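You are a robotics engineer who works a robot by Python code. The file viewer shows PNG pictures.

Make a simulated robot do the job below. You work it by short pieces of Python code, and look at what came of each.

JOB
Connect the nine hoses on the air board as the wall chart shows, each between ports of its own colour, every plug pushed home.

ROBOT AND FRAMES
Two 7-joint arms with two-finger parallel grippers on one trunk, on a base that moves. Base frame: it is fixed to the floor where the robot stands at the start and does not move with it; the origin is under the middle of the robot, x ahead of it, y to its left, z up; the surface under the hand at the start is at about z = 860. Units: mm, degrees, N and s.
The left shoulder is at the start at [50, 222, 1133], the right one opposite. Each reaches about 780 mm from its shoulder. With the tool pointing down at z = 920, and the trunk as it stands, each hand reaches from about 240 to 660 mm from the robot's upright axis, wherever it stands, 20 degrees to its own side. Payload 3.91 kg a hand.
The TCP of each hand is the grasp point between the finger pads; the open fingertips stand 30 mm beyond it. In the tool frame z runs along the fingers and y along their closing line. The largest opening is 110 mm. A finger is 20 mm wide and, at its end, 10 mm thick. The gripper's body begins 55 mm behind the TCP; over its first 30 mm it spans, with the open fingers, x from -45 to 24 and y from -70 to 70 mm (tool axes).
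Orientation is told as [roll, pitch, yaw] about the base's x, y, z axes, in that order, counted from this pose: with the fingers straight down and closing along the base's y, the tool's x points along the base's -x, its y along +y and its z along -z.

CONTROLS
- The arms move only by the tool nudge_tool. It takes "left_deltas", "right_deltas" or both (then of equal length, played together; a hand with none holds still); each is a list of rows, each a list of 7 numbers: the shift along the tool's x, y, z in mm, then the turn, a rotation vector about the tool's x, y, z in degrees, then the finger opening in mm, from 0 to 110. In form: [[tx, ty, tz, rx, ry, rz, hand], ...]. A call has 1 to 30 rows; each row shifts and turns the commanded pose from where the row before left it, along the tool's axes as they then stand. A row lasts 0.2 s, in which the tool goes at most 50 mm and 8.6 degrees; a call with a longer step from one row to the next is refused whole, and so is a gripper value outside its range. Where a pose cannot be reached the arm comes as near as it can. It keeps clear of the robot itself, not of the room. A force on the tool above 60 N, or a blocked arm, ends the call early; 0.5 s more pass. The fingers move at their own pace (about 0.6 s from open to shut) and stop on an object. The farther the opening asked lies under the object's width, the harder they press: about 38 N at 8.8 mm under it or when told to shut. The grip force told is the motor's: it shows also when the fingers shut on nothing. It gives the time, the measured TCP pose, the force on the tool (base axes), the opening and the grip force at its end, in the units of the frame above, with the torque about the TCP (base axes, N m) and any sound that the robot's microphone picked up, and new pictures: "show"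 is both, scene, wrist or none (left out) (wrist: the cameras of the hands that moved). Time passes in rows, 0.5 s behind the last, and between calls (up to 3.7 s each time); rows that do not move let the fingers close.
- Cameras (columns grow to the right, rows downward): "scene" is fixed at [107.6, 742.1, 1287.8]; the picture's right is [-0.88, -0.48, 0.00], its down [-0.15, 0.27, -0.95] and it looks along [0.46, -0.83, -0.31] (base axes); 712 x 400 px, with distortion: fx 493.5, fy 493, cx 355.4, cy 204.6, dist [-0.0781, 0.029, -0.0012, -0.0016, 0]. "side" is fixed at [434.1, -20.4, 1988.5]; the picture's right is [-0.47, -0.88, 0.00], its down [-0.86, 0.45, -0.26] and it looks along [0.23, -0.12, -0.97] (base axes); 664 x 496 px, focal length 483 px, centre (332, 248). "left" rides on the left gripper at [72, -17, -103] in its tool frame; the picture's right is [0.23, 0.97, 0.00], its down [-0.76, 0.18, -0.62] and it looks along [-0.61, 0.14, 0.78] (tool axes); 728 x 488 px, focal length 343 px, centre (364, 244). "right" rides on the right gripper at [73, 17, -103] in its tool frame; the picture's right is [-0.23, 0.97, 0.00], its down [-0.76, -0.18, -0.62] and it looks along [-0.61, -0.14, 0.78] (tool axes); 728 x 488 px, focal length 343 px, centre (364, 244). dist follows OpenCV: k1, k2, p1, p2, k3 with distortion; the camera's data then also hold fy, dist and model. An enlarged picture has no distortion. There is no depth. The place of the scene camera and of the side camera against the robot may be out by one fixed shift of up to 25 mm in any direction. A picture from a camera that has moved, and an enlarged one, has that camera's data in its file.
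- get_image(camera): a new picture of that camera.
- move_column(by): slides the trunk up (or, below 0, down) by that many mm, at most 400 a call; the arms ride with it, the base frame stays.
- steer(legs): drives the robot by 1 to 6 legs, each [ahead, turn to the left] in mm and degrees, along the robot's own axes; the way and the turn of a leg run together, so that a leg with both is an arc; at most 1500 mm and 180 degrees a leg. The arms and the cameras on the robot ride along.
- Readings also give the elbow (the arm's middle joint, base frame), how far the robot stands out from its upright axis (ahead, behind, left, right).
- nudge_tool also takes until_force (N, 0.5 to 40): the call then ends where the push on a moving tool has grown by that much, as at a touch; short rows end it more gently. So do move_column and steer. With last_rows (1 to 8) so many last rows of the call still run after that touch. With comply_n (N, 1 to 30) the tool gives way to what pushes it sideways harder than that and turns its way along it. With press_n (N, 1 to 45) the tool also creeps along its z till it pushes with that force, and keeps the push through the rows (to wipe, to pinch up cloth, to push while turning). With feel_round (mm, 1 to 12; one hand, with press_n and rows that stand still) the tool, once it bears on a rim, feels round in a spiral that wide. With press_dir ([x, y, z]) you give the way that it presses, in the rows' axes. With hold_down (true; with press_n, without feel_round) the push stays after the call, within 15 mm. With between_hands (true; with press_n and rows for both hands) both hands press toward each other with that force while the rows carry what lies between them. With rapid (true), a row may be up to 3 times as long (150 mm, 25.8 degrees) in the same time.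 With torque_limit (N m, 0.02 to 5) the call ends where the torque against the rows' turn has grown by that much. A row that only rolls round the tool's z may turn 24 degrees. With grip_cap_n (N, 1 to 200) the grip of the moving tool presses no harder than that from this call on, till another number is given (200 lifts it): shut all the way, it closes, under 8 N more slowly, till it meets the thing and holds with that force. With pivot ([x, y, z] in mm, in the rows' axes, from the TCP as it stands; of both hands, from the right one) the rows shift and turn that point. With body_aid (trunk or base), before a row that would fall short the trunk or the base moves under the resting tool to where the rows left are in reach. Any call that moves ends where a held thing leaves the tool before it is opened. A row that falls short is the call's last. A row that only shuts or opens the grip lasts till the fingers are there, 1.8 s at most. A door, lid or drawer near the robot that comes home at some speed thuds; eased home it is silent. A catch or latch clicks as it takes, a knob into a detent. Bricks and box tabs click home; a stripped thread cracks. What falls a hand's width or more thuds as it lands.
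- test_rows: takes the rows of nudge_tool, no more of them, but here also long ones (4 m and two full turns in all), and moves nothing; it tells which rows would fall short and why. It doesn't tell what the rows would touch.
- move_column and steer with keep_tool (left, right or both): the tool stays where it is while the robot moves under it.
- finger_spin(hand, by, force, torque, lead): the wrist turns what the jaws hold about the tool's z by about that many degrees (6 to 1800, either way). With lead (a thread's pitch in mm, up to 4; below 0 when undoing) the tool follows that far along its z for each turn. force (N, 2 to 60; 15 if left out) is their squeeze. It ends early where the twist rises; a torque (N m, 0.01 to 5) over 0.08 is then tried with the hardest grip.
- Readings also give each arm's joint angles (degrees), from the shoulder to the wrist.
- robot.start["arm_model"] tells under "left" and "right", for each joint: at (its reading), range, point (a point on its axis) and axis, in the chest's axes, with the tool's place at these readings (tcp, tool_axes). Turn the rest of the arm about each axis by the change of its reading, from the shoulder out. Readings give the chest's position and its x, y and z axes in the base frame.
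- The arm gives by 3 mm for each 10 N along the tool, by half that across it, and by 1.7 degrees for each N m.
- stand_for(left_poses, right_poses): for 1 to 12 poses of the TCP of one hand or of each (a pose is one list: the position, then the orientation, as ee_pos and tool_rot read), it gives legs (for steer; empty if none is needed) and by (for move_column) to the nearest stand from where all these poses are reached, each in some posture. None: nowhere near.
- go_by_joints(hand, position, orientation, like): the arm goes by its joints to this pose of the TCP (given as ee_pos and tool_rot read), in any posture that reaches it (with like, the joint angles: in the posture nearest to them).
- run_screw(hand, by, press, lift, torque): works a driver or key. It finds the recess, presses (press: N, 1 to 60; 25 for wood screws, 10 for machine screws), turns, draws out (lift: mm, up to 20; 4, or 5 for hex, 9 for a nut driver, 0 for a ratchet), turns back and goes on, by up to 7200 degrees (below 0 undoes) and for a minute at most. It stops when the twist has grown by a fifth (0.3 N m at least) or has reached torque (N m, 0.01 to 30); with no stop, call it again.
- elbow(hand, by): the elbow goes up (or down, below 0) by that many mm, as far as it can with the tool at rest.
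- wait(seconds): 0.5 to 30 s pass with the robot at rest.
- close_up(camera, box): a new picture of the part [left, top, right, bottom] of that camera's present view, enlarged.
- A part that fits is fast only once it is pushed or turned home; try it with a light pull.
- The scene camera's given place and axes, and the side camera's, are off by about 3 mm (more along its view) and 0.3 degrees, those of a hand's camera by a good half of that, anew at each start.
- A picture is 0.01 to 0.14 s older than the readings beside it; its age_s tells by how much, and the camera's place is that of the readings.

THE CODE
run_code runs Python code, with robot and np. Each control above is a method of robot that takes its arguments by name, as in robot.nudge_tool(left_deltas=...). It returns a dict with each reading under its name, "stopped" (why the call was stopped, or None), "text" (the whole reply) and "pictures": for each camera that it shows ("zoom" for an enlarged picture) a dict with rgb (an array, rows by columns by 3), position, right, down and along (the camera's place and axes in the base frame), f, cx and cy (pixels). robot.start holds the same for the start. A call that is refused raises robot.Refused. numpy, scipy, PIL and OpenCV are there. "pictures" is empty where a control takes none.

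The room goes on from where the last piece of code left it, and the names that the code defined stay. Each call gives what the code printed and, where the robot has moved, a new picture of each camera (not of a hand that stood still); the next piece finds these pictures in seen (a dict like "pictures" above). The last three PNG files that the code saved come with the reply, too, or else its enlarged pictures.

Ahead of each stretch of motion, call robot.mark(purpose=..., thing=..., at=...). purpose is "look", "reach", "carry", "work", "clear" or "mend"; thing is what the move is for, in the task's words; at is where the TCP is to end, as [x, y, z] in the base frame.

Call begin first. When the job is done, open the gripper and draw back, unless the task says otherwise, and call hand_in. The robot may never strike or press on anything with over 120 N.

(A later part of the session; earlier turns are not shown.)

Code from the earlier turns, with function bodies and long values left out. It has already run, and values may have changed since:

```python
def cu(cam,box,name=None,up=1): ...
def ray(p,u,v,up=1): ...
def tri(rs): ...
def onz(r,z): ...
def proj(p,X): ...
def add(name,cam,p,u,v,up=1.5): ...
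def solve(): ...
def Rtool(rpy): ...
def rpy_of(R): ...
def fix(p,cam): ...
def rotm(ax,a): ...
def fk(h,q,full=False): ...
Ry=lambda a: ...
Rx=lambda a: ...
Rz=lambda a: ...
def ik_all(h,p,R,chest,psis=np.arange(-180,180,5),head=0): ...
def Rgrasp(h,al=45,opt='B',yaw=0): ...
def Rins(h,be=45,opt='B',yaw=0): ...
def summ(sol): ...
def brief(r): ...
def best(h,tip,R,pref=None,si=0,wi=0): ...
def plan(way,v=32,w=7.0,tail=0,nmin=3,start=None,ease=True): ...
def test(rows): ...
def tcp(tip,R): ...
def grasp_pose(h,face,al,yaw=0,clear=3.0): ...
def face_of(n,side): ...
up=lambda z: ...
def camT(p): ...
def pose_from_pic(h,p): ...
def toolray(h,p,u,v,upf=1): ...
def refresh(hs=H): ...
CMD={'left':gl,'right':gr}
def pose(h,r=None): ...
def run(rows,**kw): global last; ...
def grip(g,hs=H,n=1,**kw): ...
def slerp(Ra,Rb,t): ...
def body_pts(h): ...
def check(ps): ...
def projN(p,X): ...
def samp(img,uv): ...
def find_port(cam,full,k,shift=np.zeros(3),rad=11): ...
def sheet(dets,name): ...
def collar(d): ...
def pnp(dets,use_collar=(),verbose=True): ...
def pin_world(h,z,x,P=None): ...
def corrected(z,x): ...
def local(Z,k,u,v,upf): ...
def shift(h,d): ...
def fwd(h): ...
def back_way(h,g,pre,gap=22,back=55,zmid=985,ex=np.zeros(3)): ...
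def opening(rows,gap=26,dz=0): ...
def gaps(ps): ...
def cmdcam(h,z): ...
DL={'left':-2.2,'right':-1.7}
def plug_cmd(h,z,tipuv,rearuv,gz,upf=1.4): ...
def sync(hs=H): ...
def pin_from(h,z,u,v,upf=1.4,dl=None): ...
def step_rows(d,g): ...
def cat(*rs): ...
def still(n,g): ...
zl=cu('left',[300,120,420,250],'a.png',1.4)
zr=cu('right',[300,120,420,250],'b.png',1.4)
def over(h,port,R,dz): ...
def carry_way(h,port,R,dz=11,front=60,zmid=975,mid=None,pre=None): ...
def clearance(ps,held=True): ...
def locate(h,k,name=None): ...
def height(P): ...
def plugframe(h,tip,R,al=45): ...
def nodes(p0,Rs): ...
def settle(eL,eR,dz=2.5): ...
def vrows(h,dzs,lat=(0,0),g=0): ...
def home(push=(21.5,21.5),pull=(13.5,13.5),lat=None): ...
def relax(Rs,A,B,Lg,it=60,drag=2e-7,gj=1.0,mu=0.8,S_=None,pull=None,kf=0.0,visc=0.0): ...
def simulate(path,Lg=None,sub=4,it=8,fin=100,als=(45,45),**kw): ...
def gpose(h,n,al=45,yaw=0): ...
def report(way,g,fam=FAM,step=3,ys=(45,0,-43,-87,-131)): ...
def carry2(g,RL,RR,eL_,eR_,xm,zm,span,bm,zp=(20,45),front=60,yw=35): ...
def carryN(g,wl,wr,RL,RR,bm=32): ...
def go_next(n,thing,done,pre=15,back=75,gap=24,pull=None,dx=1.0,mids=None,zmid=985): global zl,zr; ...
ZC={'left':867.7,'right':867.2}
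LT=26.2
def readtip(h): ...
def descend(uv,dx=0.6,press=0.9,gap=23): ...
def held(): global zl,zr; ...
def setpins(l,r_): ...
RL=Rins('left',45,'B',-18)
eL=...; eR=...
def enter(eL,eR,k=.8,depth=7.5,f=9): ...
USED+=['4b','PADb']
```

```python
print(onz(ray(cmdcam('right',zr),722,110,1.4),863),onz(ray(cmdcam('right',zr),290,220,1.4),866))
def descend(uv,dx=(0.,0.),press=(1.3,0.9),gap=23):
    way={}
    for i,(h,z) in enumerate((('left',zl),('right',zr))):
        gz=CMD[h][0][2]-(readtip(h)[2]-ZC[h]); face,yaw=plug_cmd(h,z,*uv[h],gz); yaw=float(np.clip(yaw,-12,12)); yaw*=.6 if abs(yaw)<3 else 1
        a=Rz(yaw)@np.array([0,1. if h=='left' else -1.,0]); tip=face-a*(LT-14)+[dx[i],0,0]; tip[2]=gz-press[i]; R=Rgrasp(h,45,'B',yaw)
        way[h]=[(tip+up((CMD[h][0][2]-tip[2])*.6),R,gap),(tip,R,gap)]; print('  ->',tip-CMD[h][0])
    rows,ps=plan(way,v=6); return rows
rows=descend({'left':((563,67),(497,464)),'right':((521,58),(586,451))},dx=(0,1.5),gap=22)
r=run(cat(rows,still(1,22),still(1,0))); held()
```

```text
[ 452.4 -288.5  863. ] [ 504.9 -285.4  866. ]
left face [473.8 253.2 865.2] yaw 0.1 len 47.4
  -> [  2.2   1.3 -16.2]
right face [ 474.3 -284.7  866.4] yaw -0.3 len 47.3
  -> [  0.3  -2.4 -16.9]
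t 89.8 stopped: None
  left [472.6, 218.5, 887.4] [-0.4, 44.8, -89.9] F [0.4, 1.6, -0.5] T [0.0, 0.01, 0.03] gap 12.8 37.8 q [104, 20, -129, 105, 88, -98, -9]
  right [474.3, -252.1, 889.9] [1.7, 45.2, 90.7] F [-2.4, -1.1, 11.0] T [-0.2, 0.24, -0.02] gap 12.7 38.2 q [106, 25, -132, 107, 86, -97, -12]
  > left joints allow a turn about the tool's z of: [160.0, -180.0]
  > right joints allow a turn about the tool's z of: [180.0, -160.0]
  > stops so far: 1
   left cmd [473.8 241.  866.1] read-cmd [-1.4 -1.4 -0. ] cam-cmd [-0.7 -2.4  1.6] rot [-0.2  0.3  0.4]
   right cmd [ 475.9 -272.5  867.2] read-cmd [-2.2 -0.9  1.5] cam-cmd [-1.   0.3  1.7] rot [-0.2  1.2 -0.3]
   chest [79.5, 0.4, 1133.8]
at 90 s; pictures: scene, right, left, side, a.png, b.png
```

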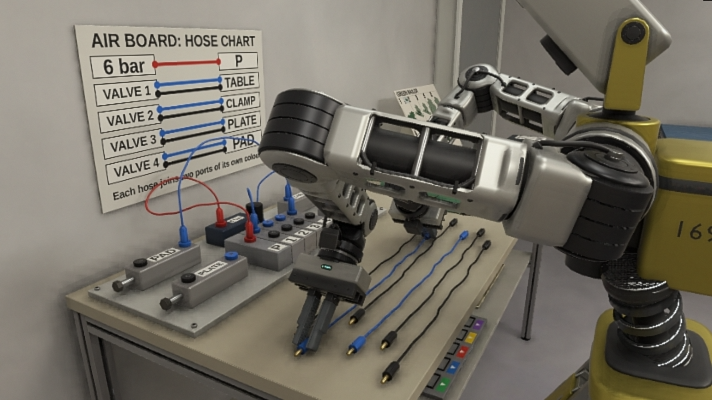

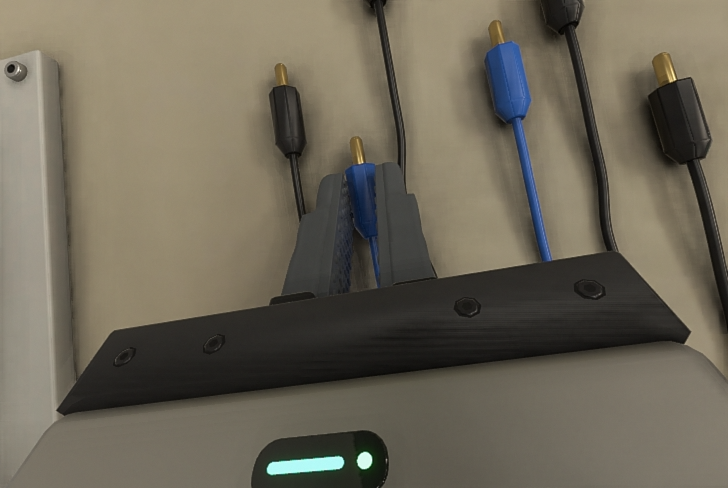

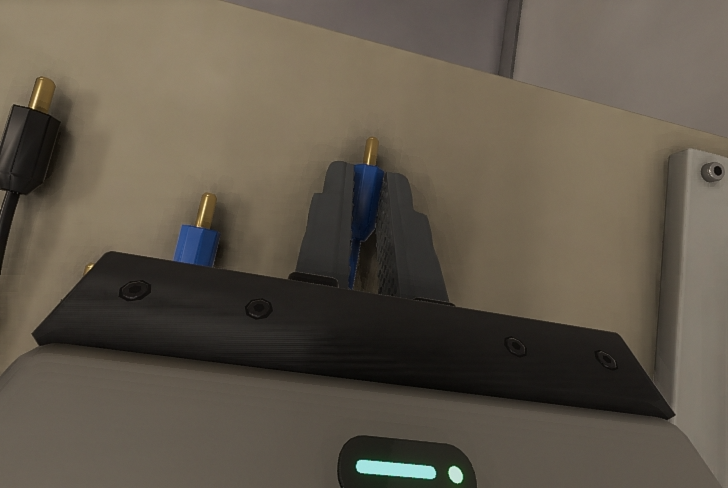

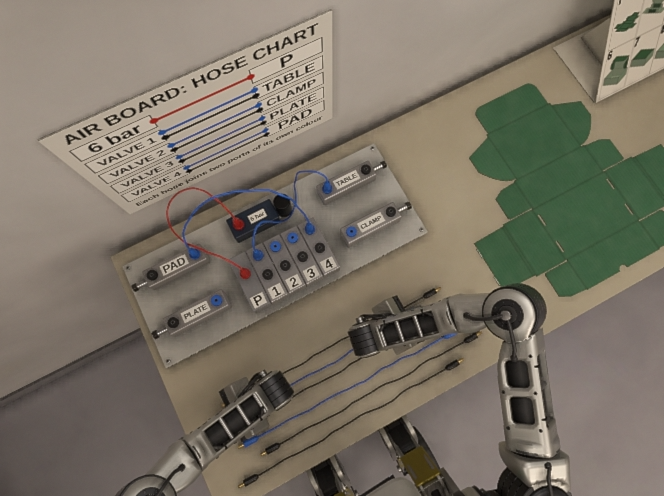

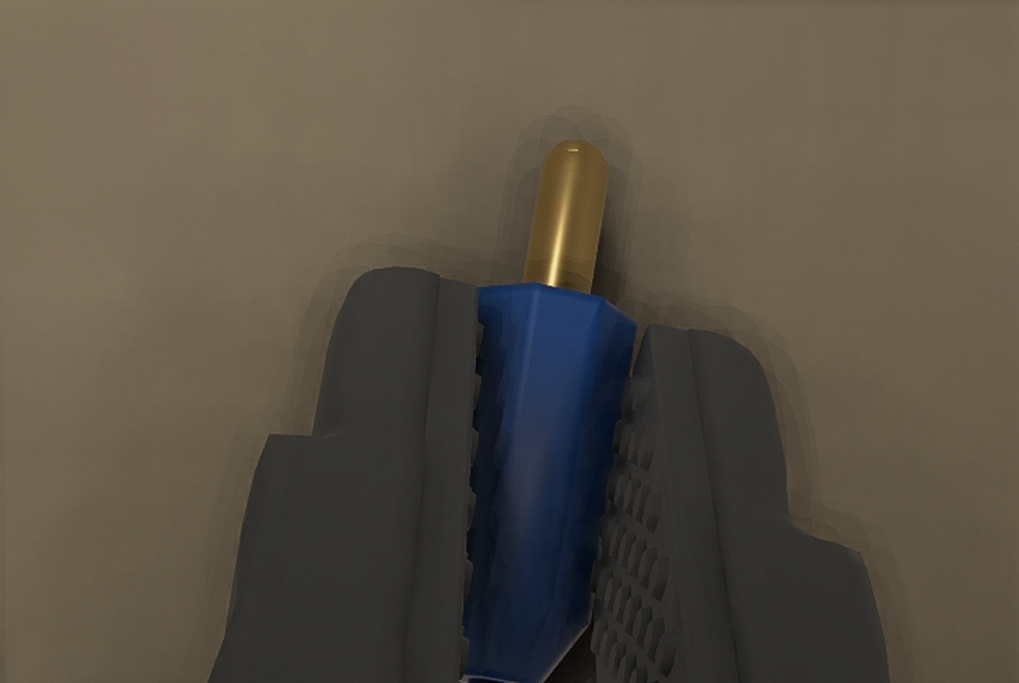

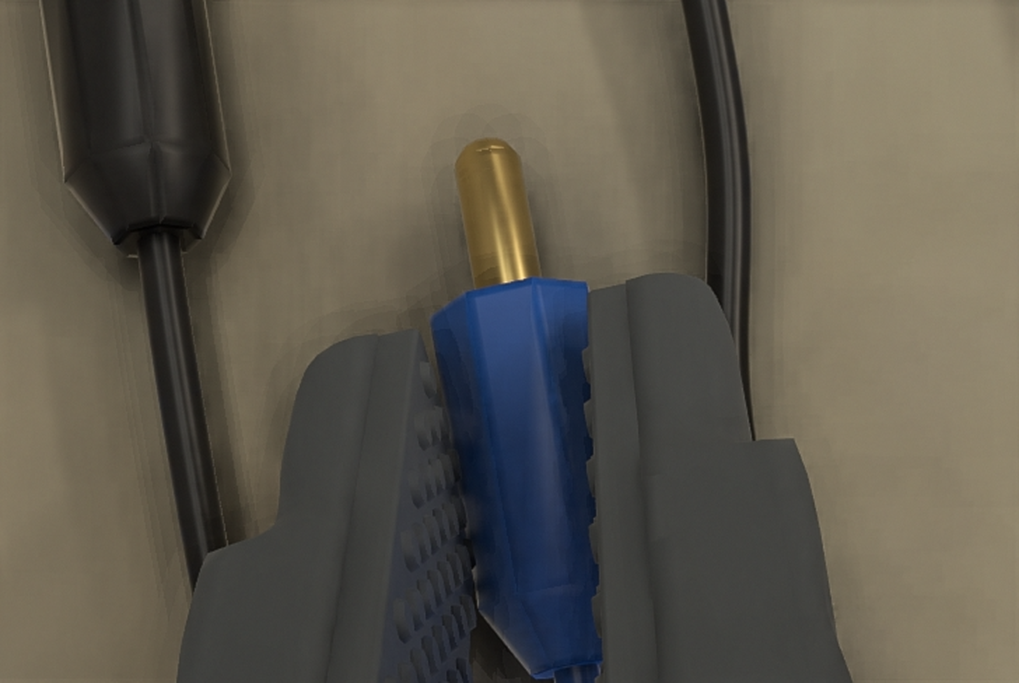

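```python
FAM=((100,.015),(110,.01))
DL['right']=-2.8; setpins((576,140),(486,138)); DL['right']=-1.7
OFF={'left':np.array([-2.5,1.8,-1.5]),'right':np.array([-3.6,0.3,-4.6])}
RL=Rins('left',45,'B',-10); RR=Rins('right',45,'B',6)
eL_,eR_=over('left','2b',RL,9),over('right','CLAMPb',RR,9)
def carryN(g,wl,wr,RL,RR,bm=32):
    way={}
    for h,R,w,sg in(('left',RL,wl,1),('right',RR,wr,-1)):
        Rm=slerp(g[h][1],Rins(h,bm,'B',0),.75); e=np.array(w[-1],float); f=R[:,2]*[1,1,0]/.707
        way[h]=[(g[h][0]+[0,-12*sg,42],slerp(g[h][1],Rm,.17),0),(np.array(w[0],float),Rm,0),(np.array(w[1],float),slerp(Rm,R,.65),0),(e-f*14+up(20),R,0),(e,R,0)]
    return way
way=carryN(dict(CMD),[(560,85,1055),(680,-28,1040),eL_],[(545,-245,1055),(645,-218,1040),eR_],RL,RR)
rows,ps,outs=report(way,dict(CMD),step=2); rows,ps=plan(way,w=7.6); t_=test(rows)
for o in outs: print(o[-1][::2].round().astype(int).tolist())
```

```text
left [16.3 -0.2 49.4] 25.19
right [16.6  0.1 50.6] 26.35
rows 23 gap 88
least clearance of the hand bodies (48, 'left', 0, [452.0, 147.0, 907.0])
  88 0.01 [[485, -18, 857], [517, -25, 876], [555, -36, 909], [597, -51, 946], [642, -67, 980], [685, -84, 1005], [743, -109, 1013], [798, -132, 1018], [849, -150, 1018], [881, -160, 988], [901, -162, 963]] [ 901. -162.  963.]
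  100 0.015 [[508, -18, 859], [547, -26, 891], [592, -37, 940], [637, -52, 996], [678, -69, 1050], [712, -86, 1090], [761, -110, 1124], [803, -133, 1151], [836, -149, 1162], [853, -154, 1135], [870, -156, 1111]] [ 870. -156. 1111.]
  102 0.006 [[484, -18, 858], [522, -25, 880], [565, -37, 920], [612, -52, 965], [659, -69, 1012], [700, -86, 1050], [756, -111, 1071], [808, -135, 1087], [851, -154, 1093], [876, -161, 1068], [894, -163, 1044]] [ 894. -163. 1044.]
TEST 22 rows: every row is in reach
[[759, -44, 977], [780, -52, 1008], [816, -64, 1012], [851, -77, 1002], [882, -95, 987], [902, -124, 972], [901, -162, 963], [876, -191, 967], [842, -204, 979], [807, -209, 995], [771, -209, 1010], [733, -211, 1010], [709, -214, 981]]
[[759, -44, 977], [773, -49, 1013], [797, -57, 1042], [823, -70, 1068], [848, -88, 1091], [868, -118, 1107], [870, -156, 1111], [851, -187, 1100], [821, -203, 1082], [788, -210, 1063], [755, -212, 1041], [726, -213, 1016], [710, -214, 981]]
[[759, -44, 977], [774, -48, 1013], [805, -57, 1033], [840, -71, 1043], [872, -93, 1046], [893, -125, 1046], [894, -163, 1044], [872, -194, 1041], [838, -212, 1039], [800, -219, 1038], [761, -217, 1032], [727, -215, 1015], [710, -214, 982]]
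at 90 s; pictures: scene, side
```

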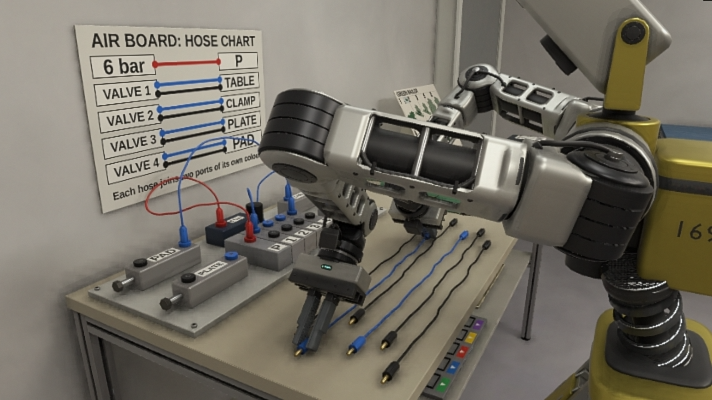

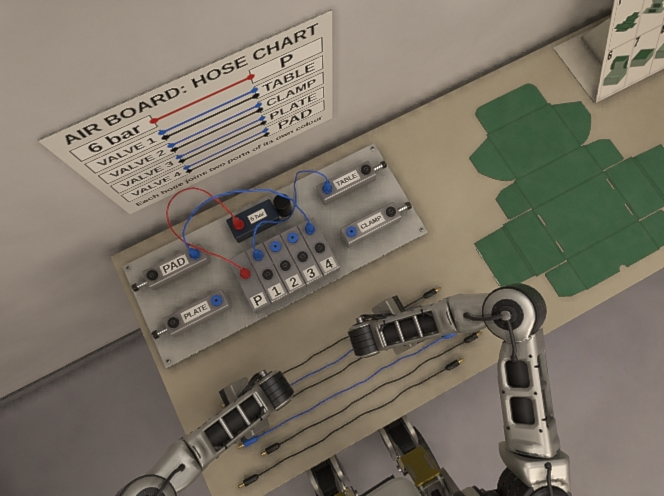

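```python
def views():
    cu('side',[130,120,400,330],'c.png',1.5)
robot.mark(purpose='carry',thing='blue hose to valve 2 and CLAMP',at=tcp(eL_,RL)); r=run(rows)
eL,ZL=locate('left','2b','a.png'); eR,ZR=locate('right','CLAMPb','b.png'); views()
```

```text
t 94.7 stopped: None
  left [743.1, -41.6, 975.8] [0.0, -44.6, -9.8] F [-0.2, 0.3, -0.3] T [0.01, 0.0, 0.03] gap 12.8 37.7 q [99, -2, -114, 55, 72, -48, 63]
  right [687.7, -215.8, 977.7] [0.7, -44.6, 5.8] F [0.2, 0.3, 0.1] T [0.01, 0.02, 0.0] gap 12.6 37.8 q [106, 44, -116, 95, 60, -44, 62]
  > left joints allow a turn about the tool's z of: [230.0, -150.0]
  > right joints allow a turn about the tool's z of: [120.0, -250.0]
  > stops so far: 1
   left cmd [759.3 -44.5 954. ] read-cmd [ 4.6 -0.7  0.4] cam-cmd [2.8 0.4 0.1] rot [0.1 0.4 0.2]
   right cmd [ 709.5 -213.9  958.2] read-cmd [-0.9  0.6 -1.9] cam-cmd [-0.2  0.6 -1. ] rot [0.5 0.4 0.3]
   chest [80.3, -0.9, 1134.0]
   pnp dx [-1.64, 1.26, -0.35, 0.05, -0.07, -0.02] sd [0.23, 0.33, 0.35] n 4 cost 0.6 []
left 2b pin-port [3.66, -0.16, 10.41] used ['1k', '2b', '2k', '3b'] true-cmd [ 1.2  1.6 -0.1] tilt [-0.1  0.1]
   pnp dx [-3.74, 2.05, -3.2, -0.12, 0.07, -0.21] sd [0.29, 0.32, 0.53] n 4 cost 3.1 []
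right CLAMPb pin-port [-0.57, 1.77, 9.19] used ['CLAMPb', 'CLAMPk', '3k', '4k'] true-cmd [-4.   2.  -4.4] tilt [-0.4  0.2]
at 95 s; pictures: scene, right, left, side, a.png, b.png, c.png
```

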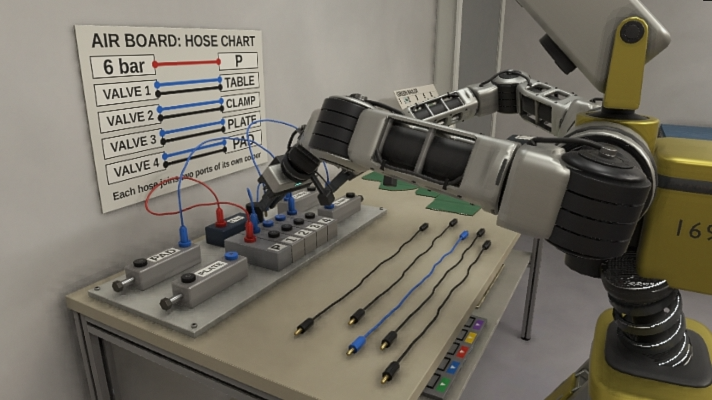

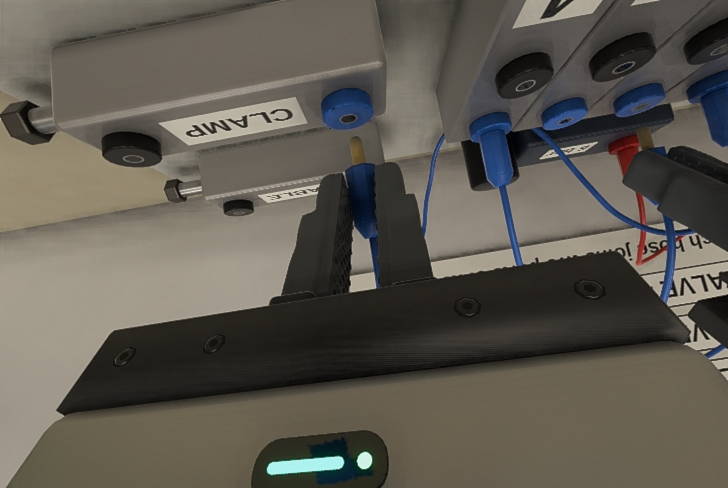

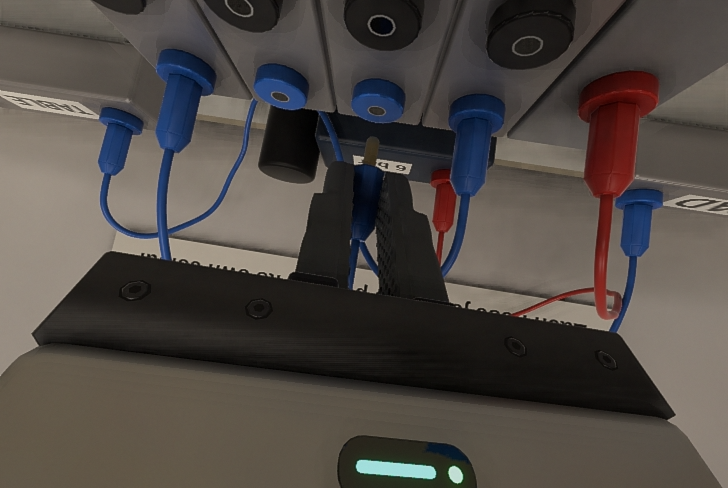

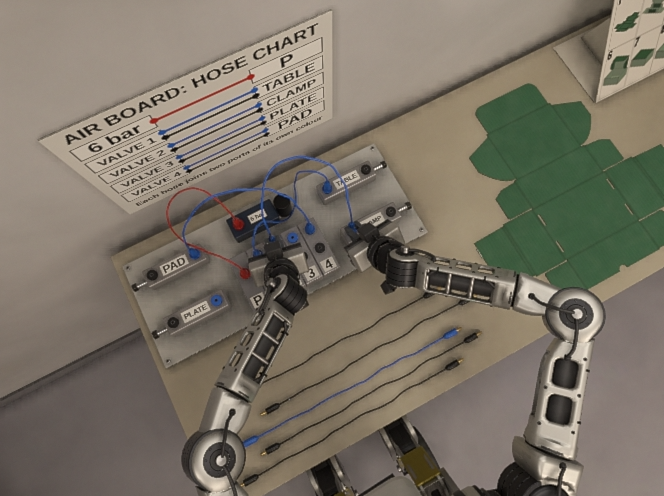

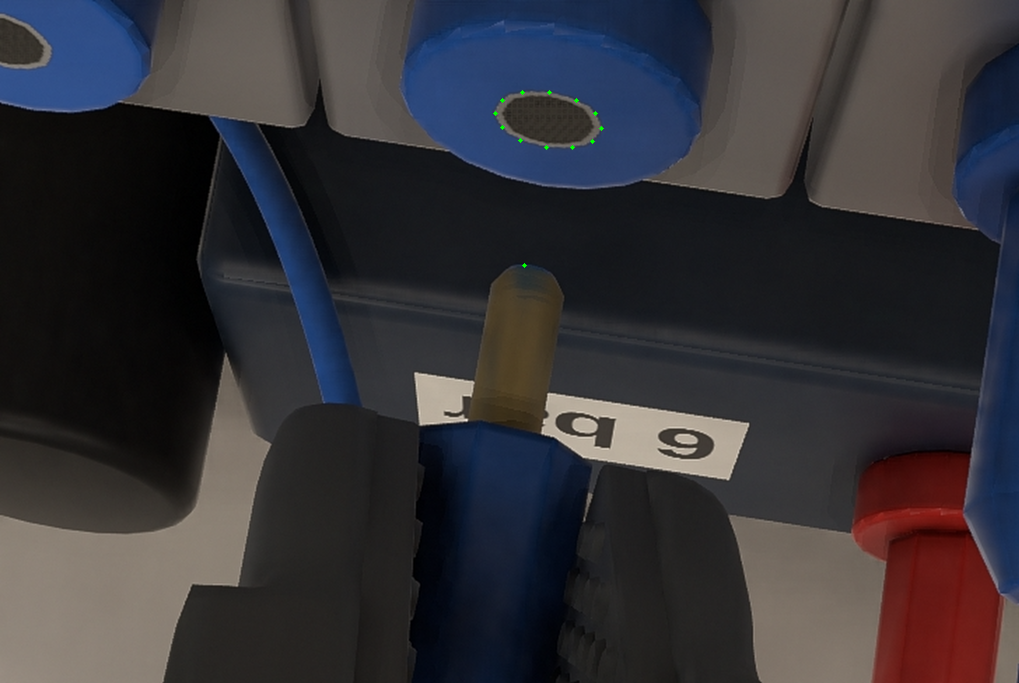

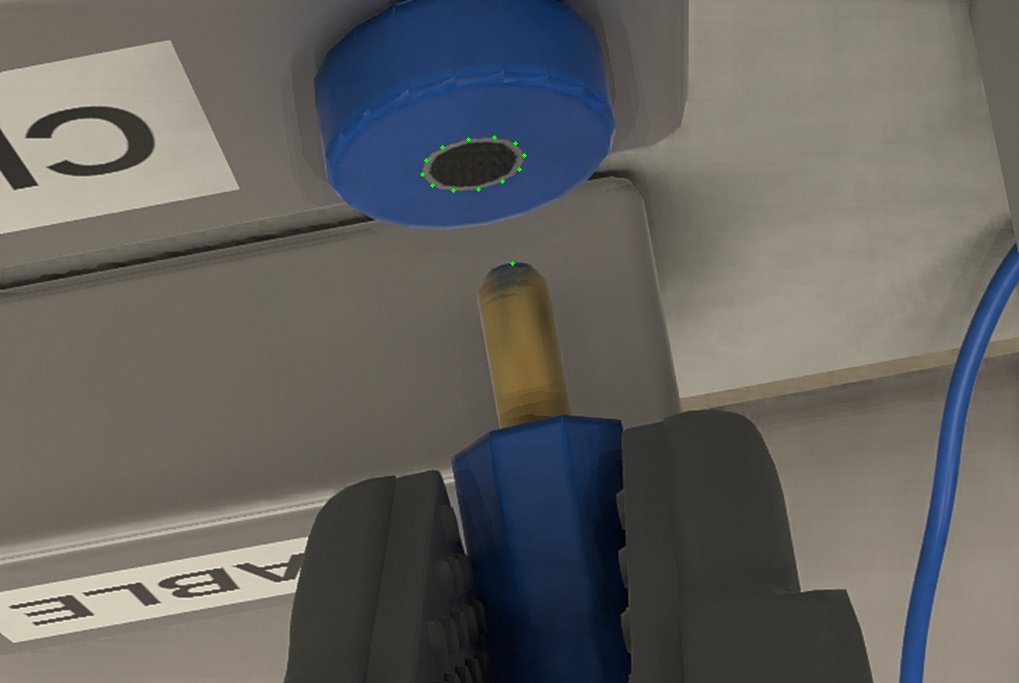

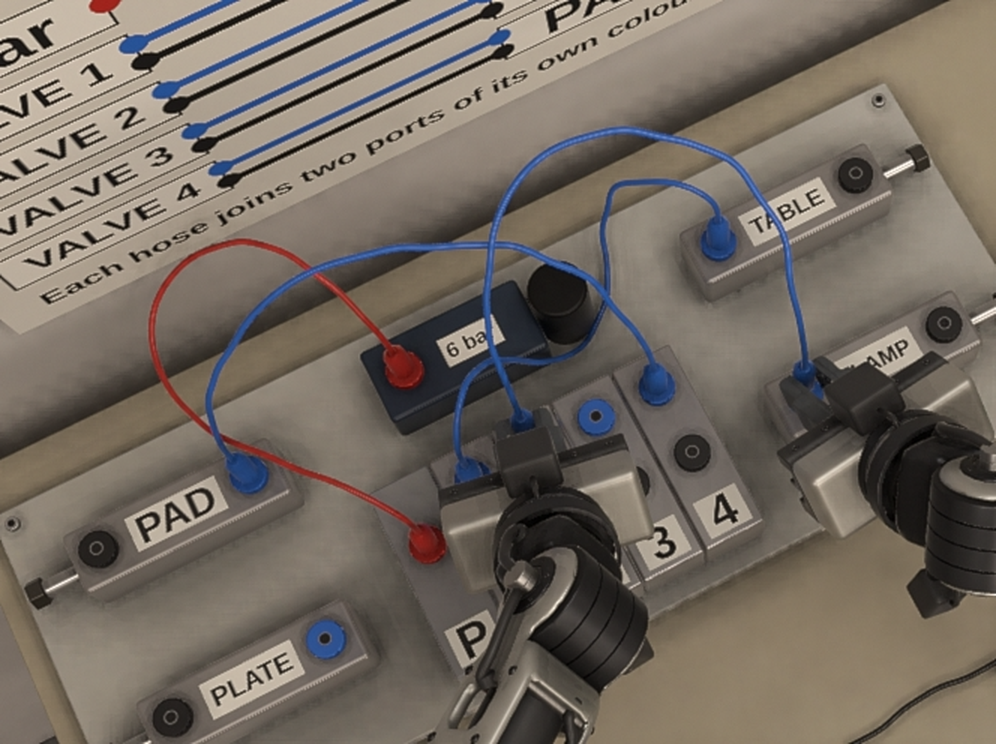

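```python
robot.mark(purpose='work',thing='blue plugs into valve 2 and CLAMP',at=tcp(CMD['left'][0]-up(24),RL))
r=enter(eL,eR,k=.75)
```

```text
t 96.6 stopped: None
  left [737.9, -41.7, 959.6] [-0.1, -45.3, -9.9] F [3.4, -1.3, 2.5] T [-0.1, -0.19, -0.03] gap 12.8 38.9 q [98, -2, -115, 57, 69, -46, 66]
  right [687.9, -217.0, 961.8] [0.8, -44.8, 5.6] F [-1.3, 1.6, 3.0] T [0.05, 0.01, 0.03] gap 12.6 38.0 q [104, 44, -118, 95, 58, -42, 64]
  > left joints allow a turn about the tool's z of: [240.0, -110.0]
  > right joints allow a turn about the tool's z of: [120.0, -250.0]
  > stops so far: 1
   left cmd [756.5 -44.3 936.1] read-cmd [ 2.4 -1.1  2.4] cam-cmd [ 2.9 -0.1  3.2] rot [-0.1 -0.3  0. ]
   right cmd [ 710.  -215.2  941.6] read-cmd [-1.1  0.7 -1. ] cam-cmd [-1.  -0.  -0.1] rot [0.5 0.3 0.2]
   chest [80.3, 0.1, 1136.8]
mean [3.06, -0.84, 2.15] [-1.08, 1.52, 3.61]
at 97 s; pictures: scene, right, left, side, a.png, b.png
```

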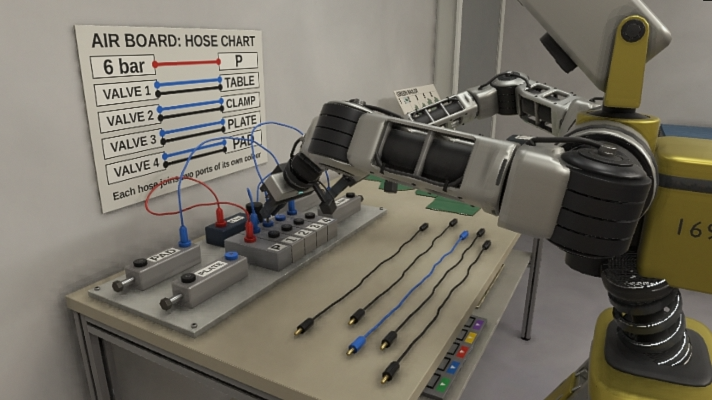

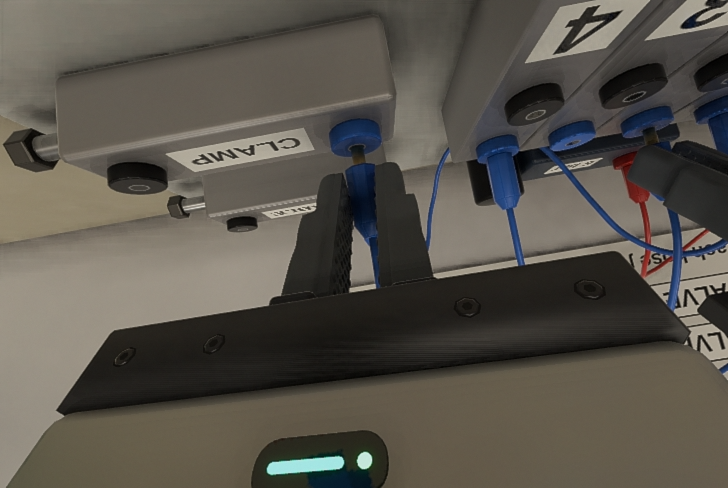

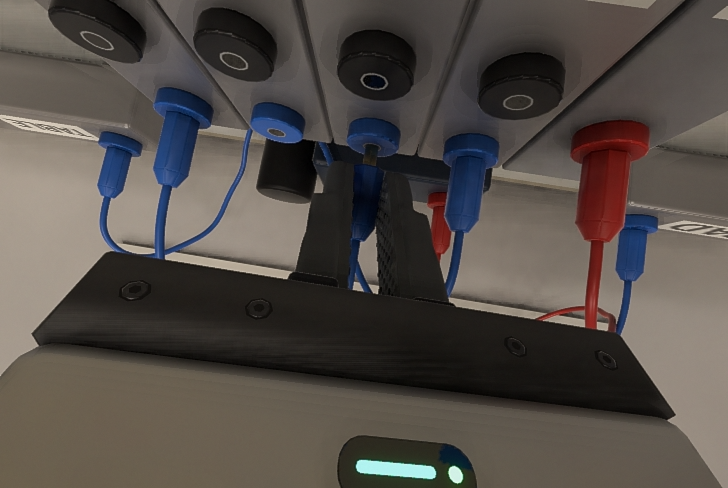

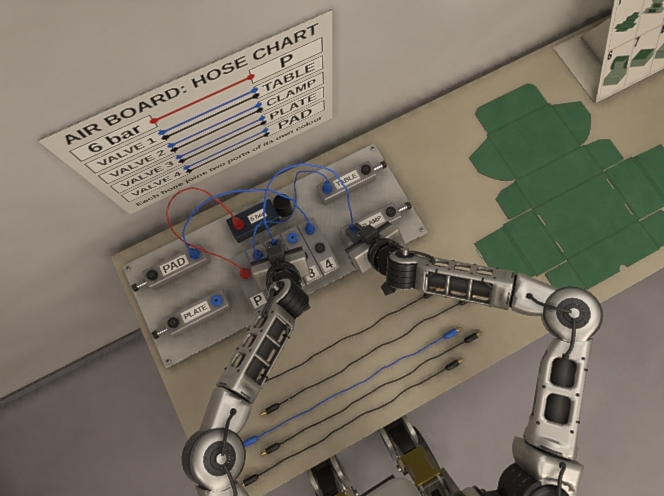

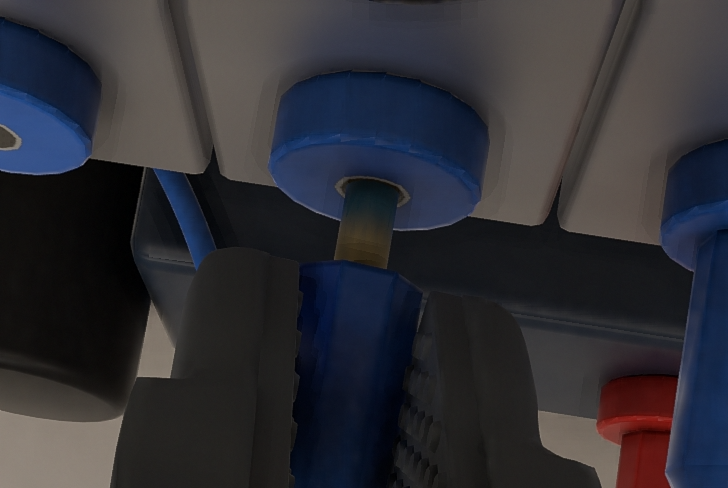

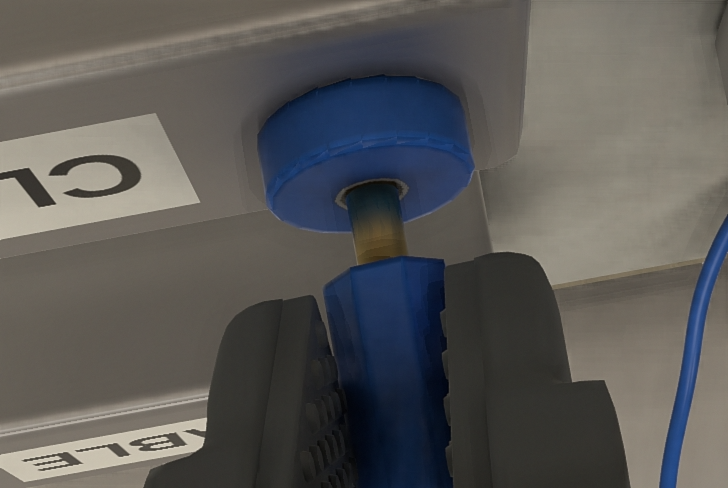

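```python
r=home((22,22),(15,15.5))
```

```text
t 99.6 stopped: None
  left [738.3, -40.6, 949.4] [-0.6, -45.1, -9.5] F [4.1, -0.9, -1.9] T [-0.03, -0.13, -0.03] gap 12.8 37.9 q [98, -2, -117, 57, 70, -45, 67]
  right [687.9, -217.3, 952.5] [1.0, -44.5, 5.7] F [-2.4, 1.6, -1.9] T [0.05, 0.06, 0.05] gap 12.6 38.1 q [103, 44, -117, 94, 57, -42, 64]
  > left joints allow a turn about the tool's z of: [240.0, -110.0]
  > right joints allow a turn about the tool's z of: [120.0, -250.0]
  > heard: snap, snap
  > stops so far: 1
   left cmd [757.1 -44.5 929.1] read-cmd [ 2.1  0.1 -0.9] cam-cmd [ 2.9 -0.4 -1.5] rot [-0.4 -0.   0.1]
   right cmd [ 709.7 -214.9  935.1] read-cmd [-1.   0.2 -3.9] cam-cmd [-0.8 -0.1 -4. ] rot [0.7 0.6 0.4]
   chest [80.3, -0.8, 1131.7]
mean [3.77, -1.49, -1.66] [-1.42, 2.12, -1.68]
at 100 s; pictures: scene, right, left, side, a.png, b.png
```

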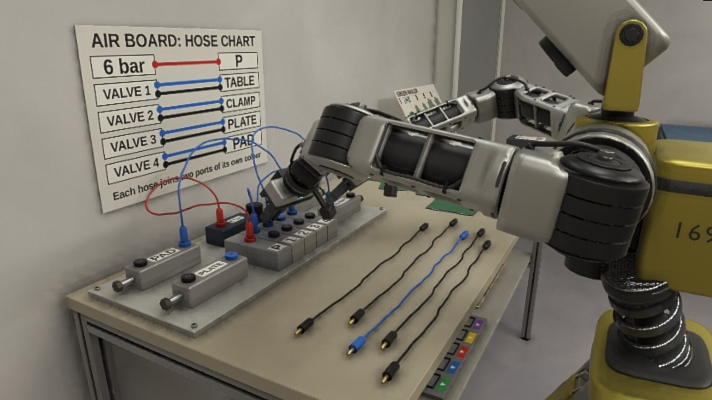

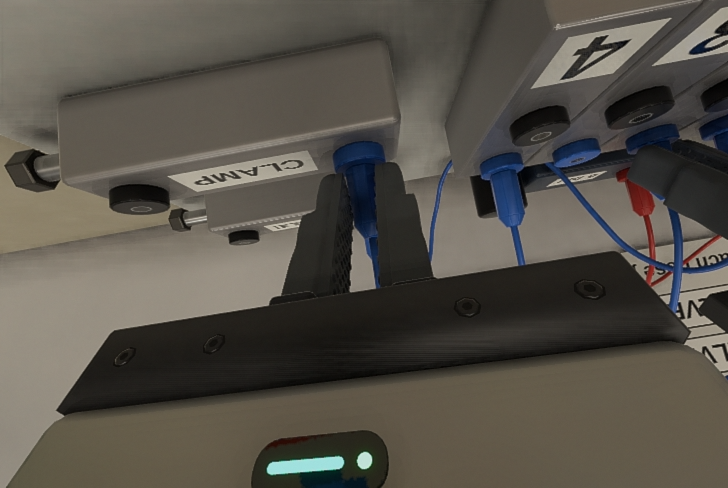

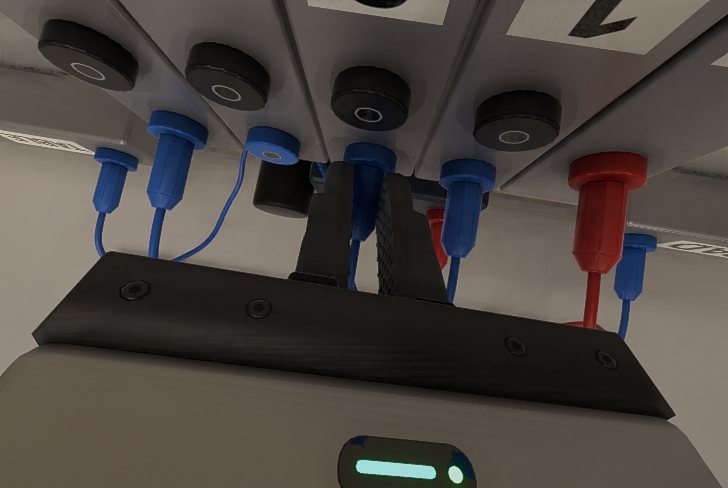

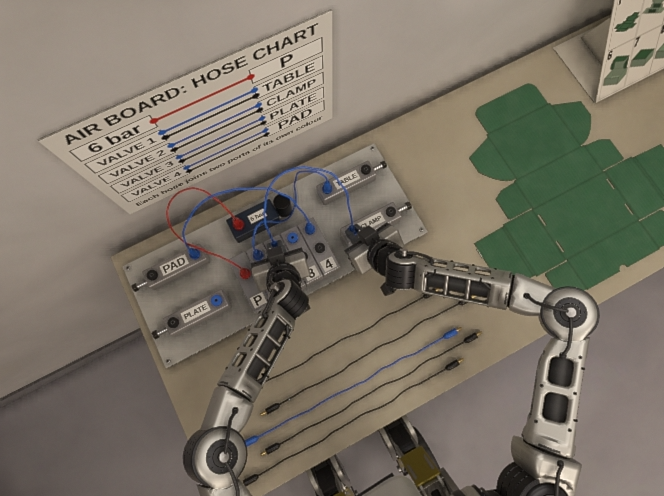

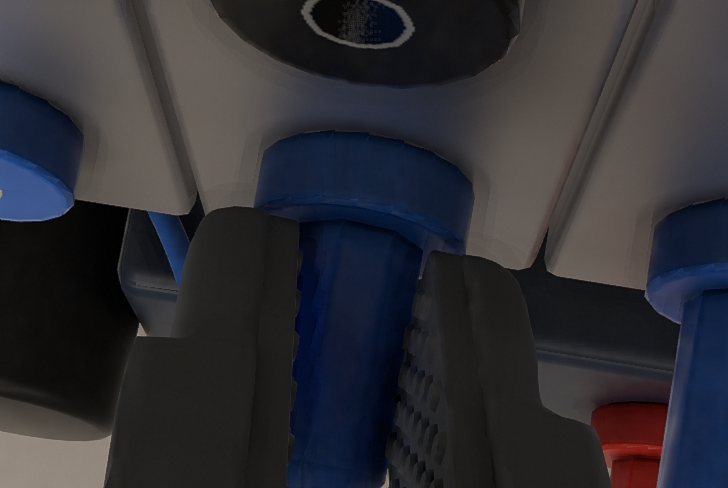

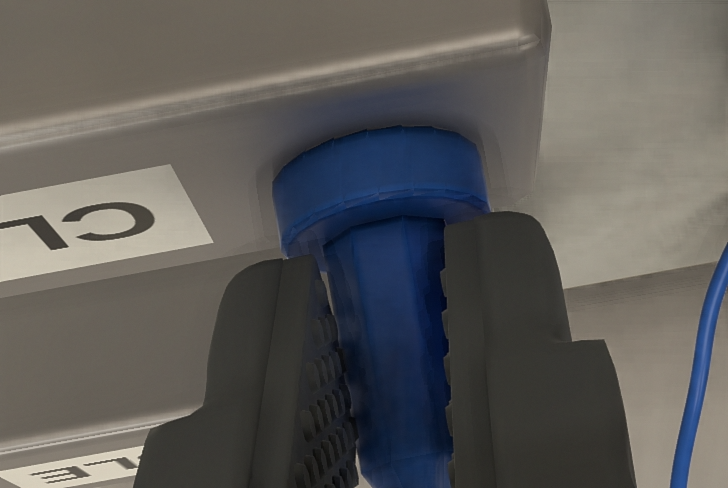

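```python
USED+=['2b','CLAMPb']
OFFG={'left':np.array([0.,-1.4,-0.8]),'right':np.array([-1.4,1.0,-2.2])}
g,r=go_next(7,'blue hose for valve 3 and PLATE','blue hose of valve 2',dx=1.0,mids={'left':[560,95,985]})
```

```text
least clearance of the hand bodies (51, 'left', 20, [385.0, 108.0, 910.0])
gaps 82
TEST 22 rows: every row is in reach
t 105.7 stopped: None
  left [409.9, 176.3, 904.5] [-0.3, 45.1, -90.2] F [-0.1, 0.1, 0.9] T [0.0, -0.02, 0.0] gap 24.6 0.1 q [110, 12, -129, 116, 99, -96, 4]
  right [401.8, -291.7, 903.7] [1.2, 44.5, 90.9] F [-0.2, 1.0, -0.6] T [-0.01, 0.01, -0.06] gap 24.6 0.1 q [113, 35, -137, 127, 83, -97, -4]
  > left joints allow a turn about the tool's z of: [170.0, -170.0]
  > right joints allow a turn about the tool's z of: [180.0, -160.0]
  > stops so far: 1
   left cmd [410.4 200.2 882.2] read-cmd [-0.5 -2.6  1.2] cam-cmd [-1.  -2.9  1.7] rot [0.1 0.2 0. ]
   right cmd [ 404.7 -309.7  883.6] read-cmd [-3.2 -3.1 -1.3] cam-cmd [-3.8 -2.7 -0.8] rot [0.5 0.9 0.1]
   chest [80.6, -0.6, 1130.6]
at 106 s; pictures: scene, right, left, side, a.png, b.png, c.png
```

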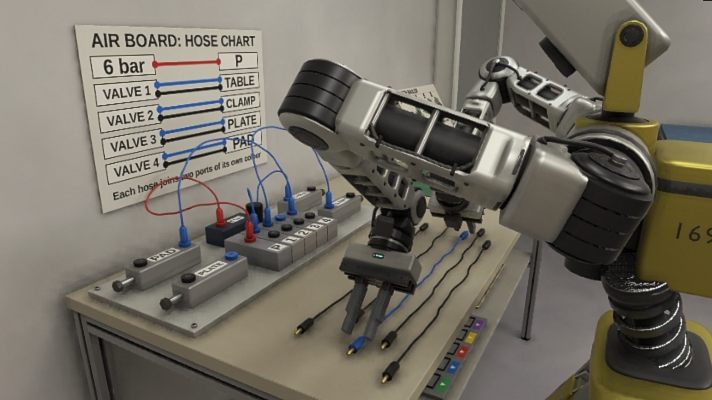

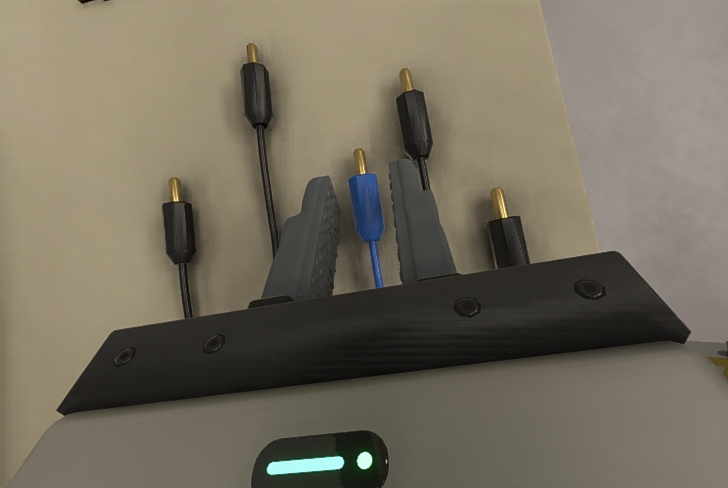

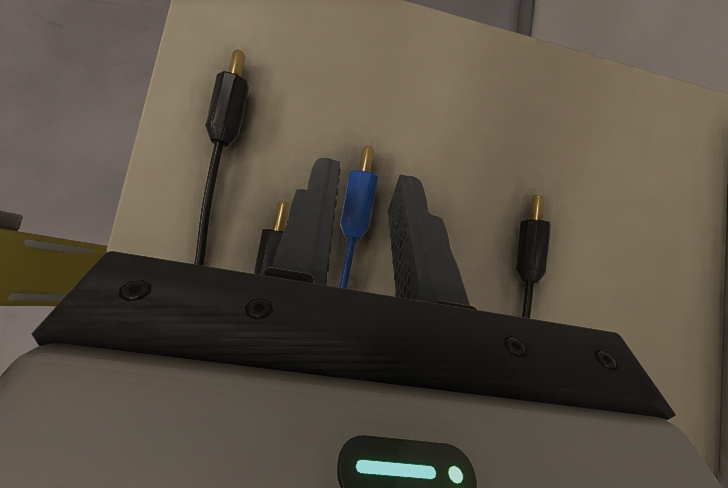

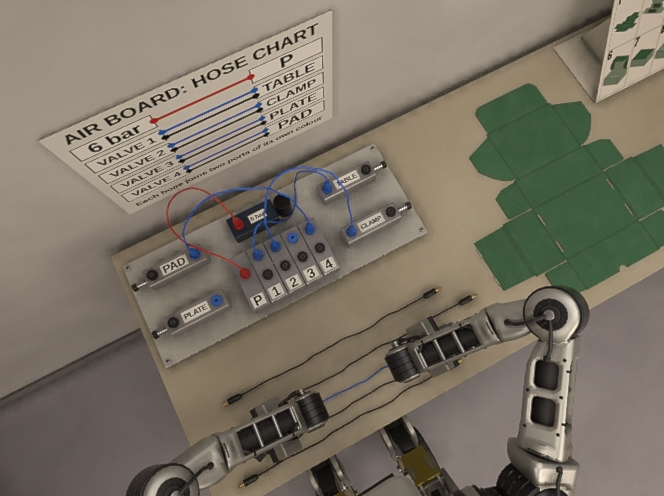

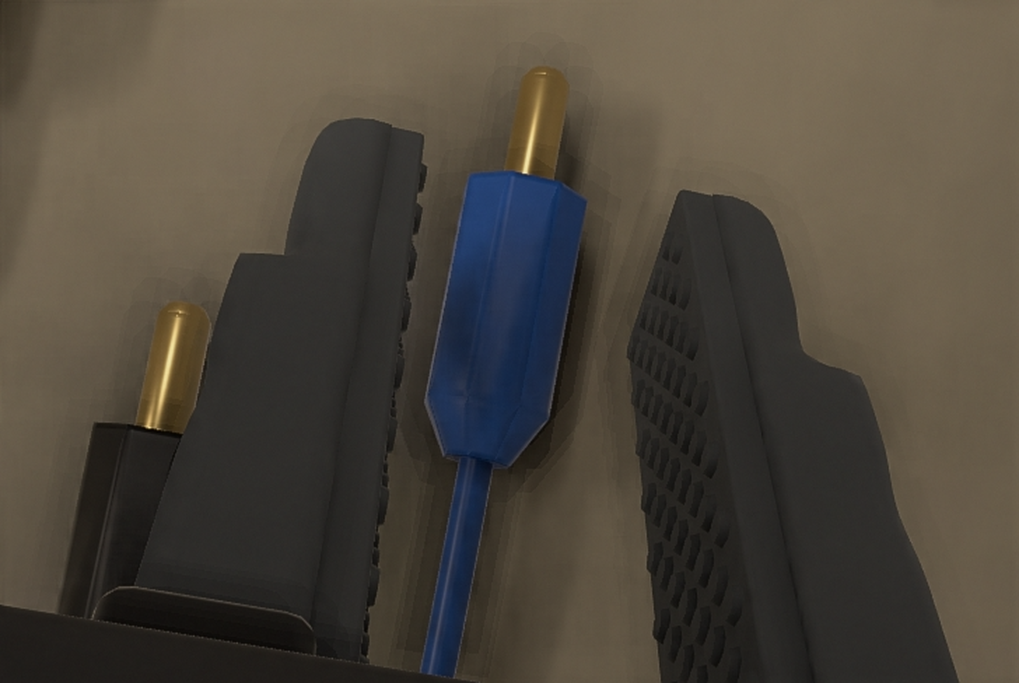

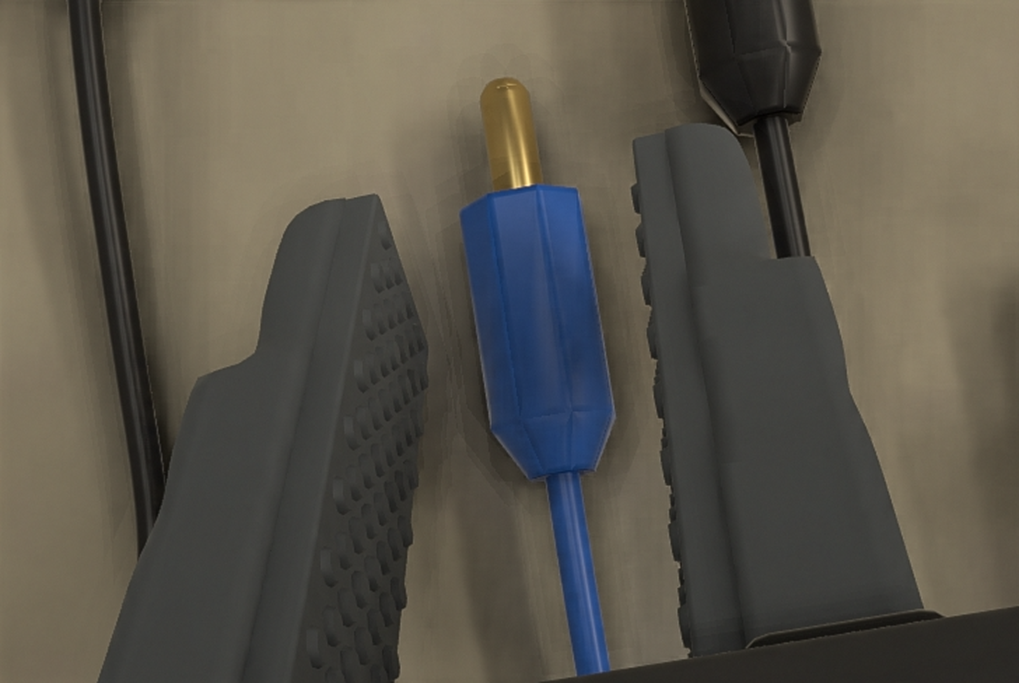

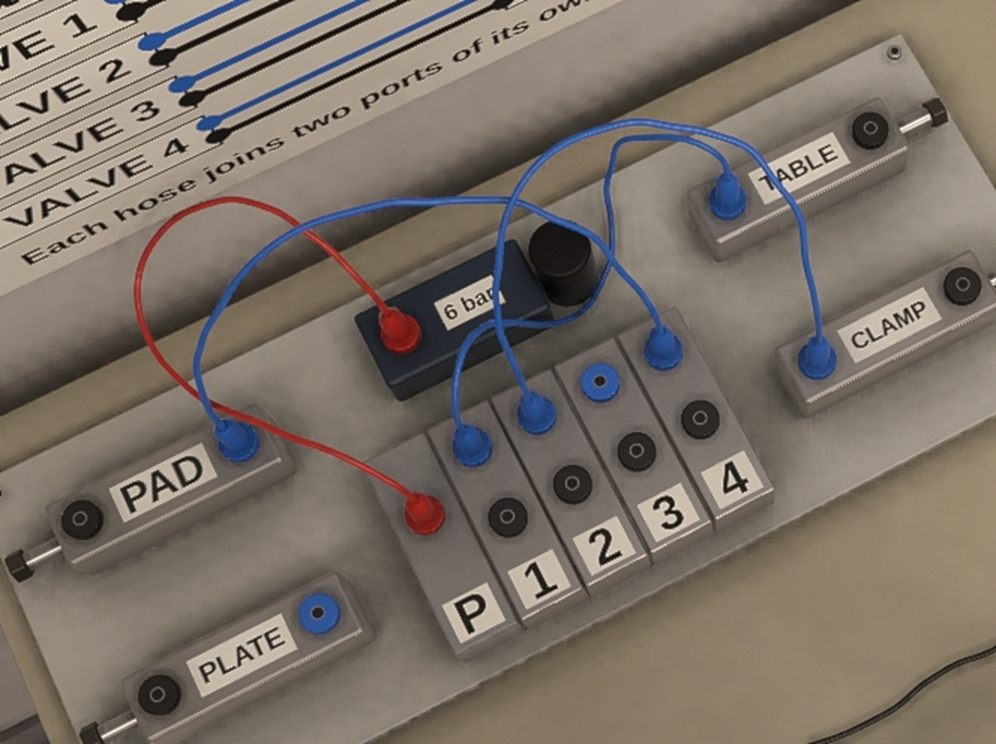

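```python
LT=26.5
rows=descend({'left':((547,66),(476,458)),'right':((502,77),(564,473))},dx=(0.3,0.5),press=(1.5,0.2))
r=run(cat(rows,still(1,23),still(1,0))); held()
```

```text
left face [410.6 213.7 864.1] yaw -0.7 len 47.1
  -> [  0.5   1.1 -17.4]
right face [ 406.  -322.2  866.5] yaw -0.7 len 47.4
  -> [  1.9  -0.1 -15.5]
t 107.3 stopped: None
  left [410.8, 176.9, 888.5] [-0.1, 44.6, -90.1] F [1.7, -0.2, 2.6] T [0.02, -0.07, 0.0] gap 12.6 38.3 q [107, 12, -130, 115, 96, -95, 5]
  right [406.4, -288.2, 888.7] [1.2, 44.5, 90.1] F [-0.1, -0.7, 1.1] T [-0.02, 0.02, -0.01] gap 12.5 37.7 q [110, 34, -137, 125, 82, -96, -3]
  > left joints allow a turn about the tool's z of: [170.0, -170.0]
  > right joints allow a turn about the tool's z of: [180.0, -170.0]
  > stops so far: 1
   left cmd [410.8 201.2 864.8] read-cmd [-0.  -3.3  2.4] cam-cmd [ 0.3 -3.8  2.4] rot [-0.4  0.1  0.4]
   right cmd [ 406.6 -309.7  868. ] read-cmd [-0.8  0.5 -0.7] cam-cmd [-0.3  0.4 -0.7] rot [ 0.5  0.9 -0.3]
   chest [80.5, -0.8, 1130.6]
at 107 s; pictures: scene, right, left, side, a.png, b.png
```

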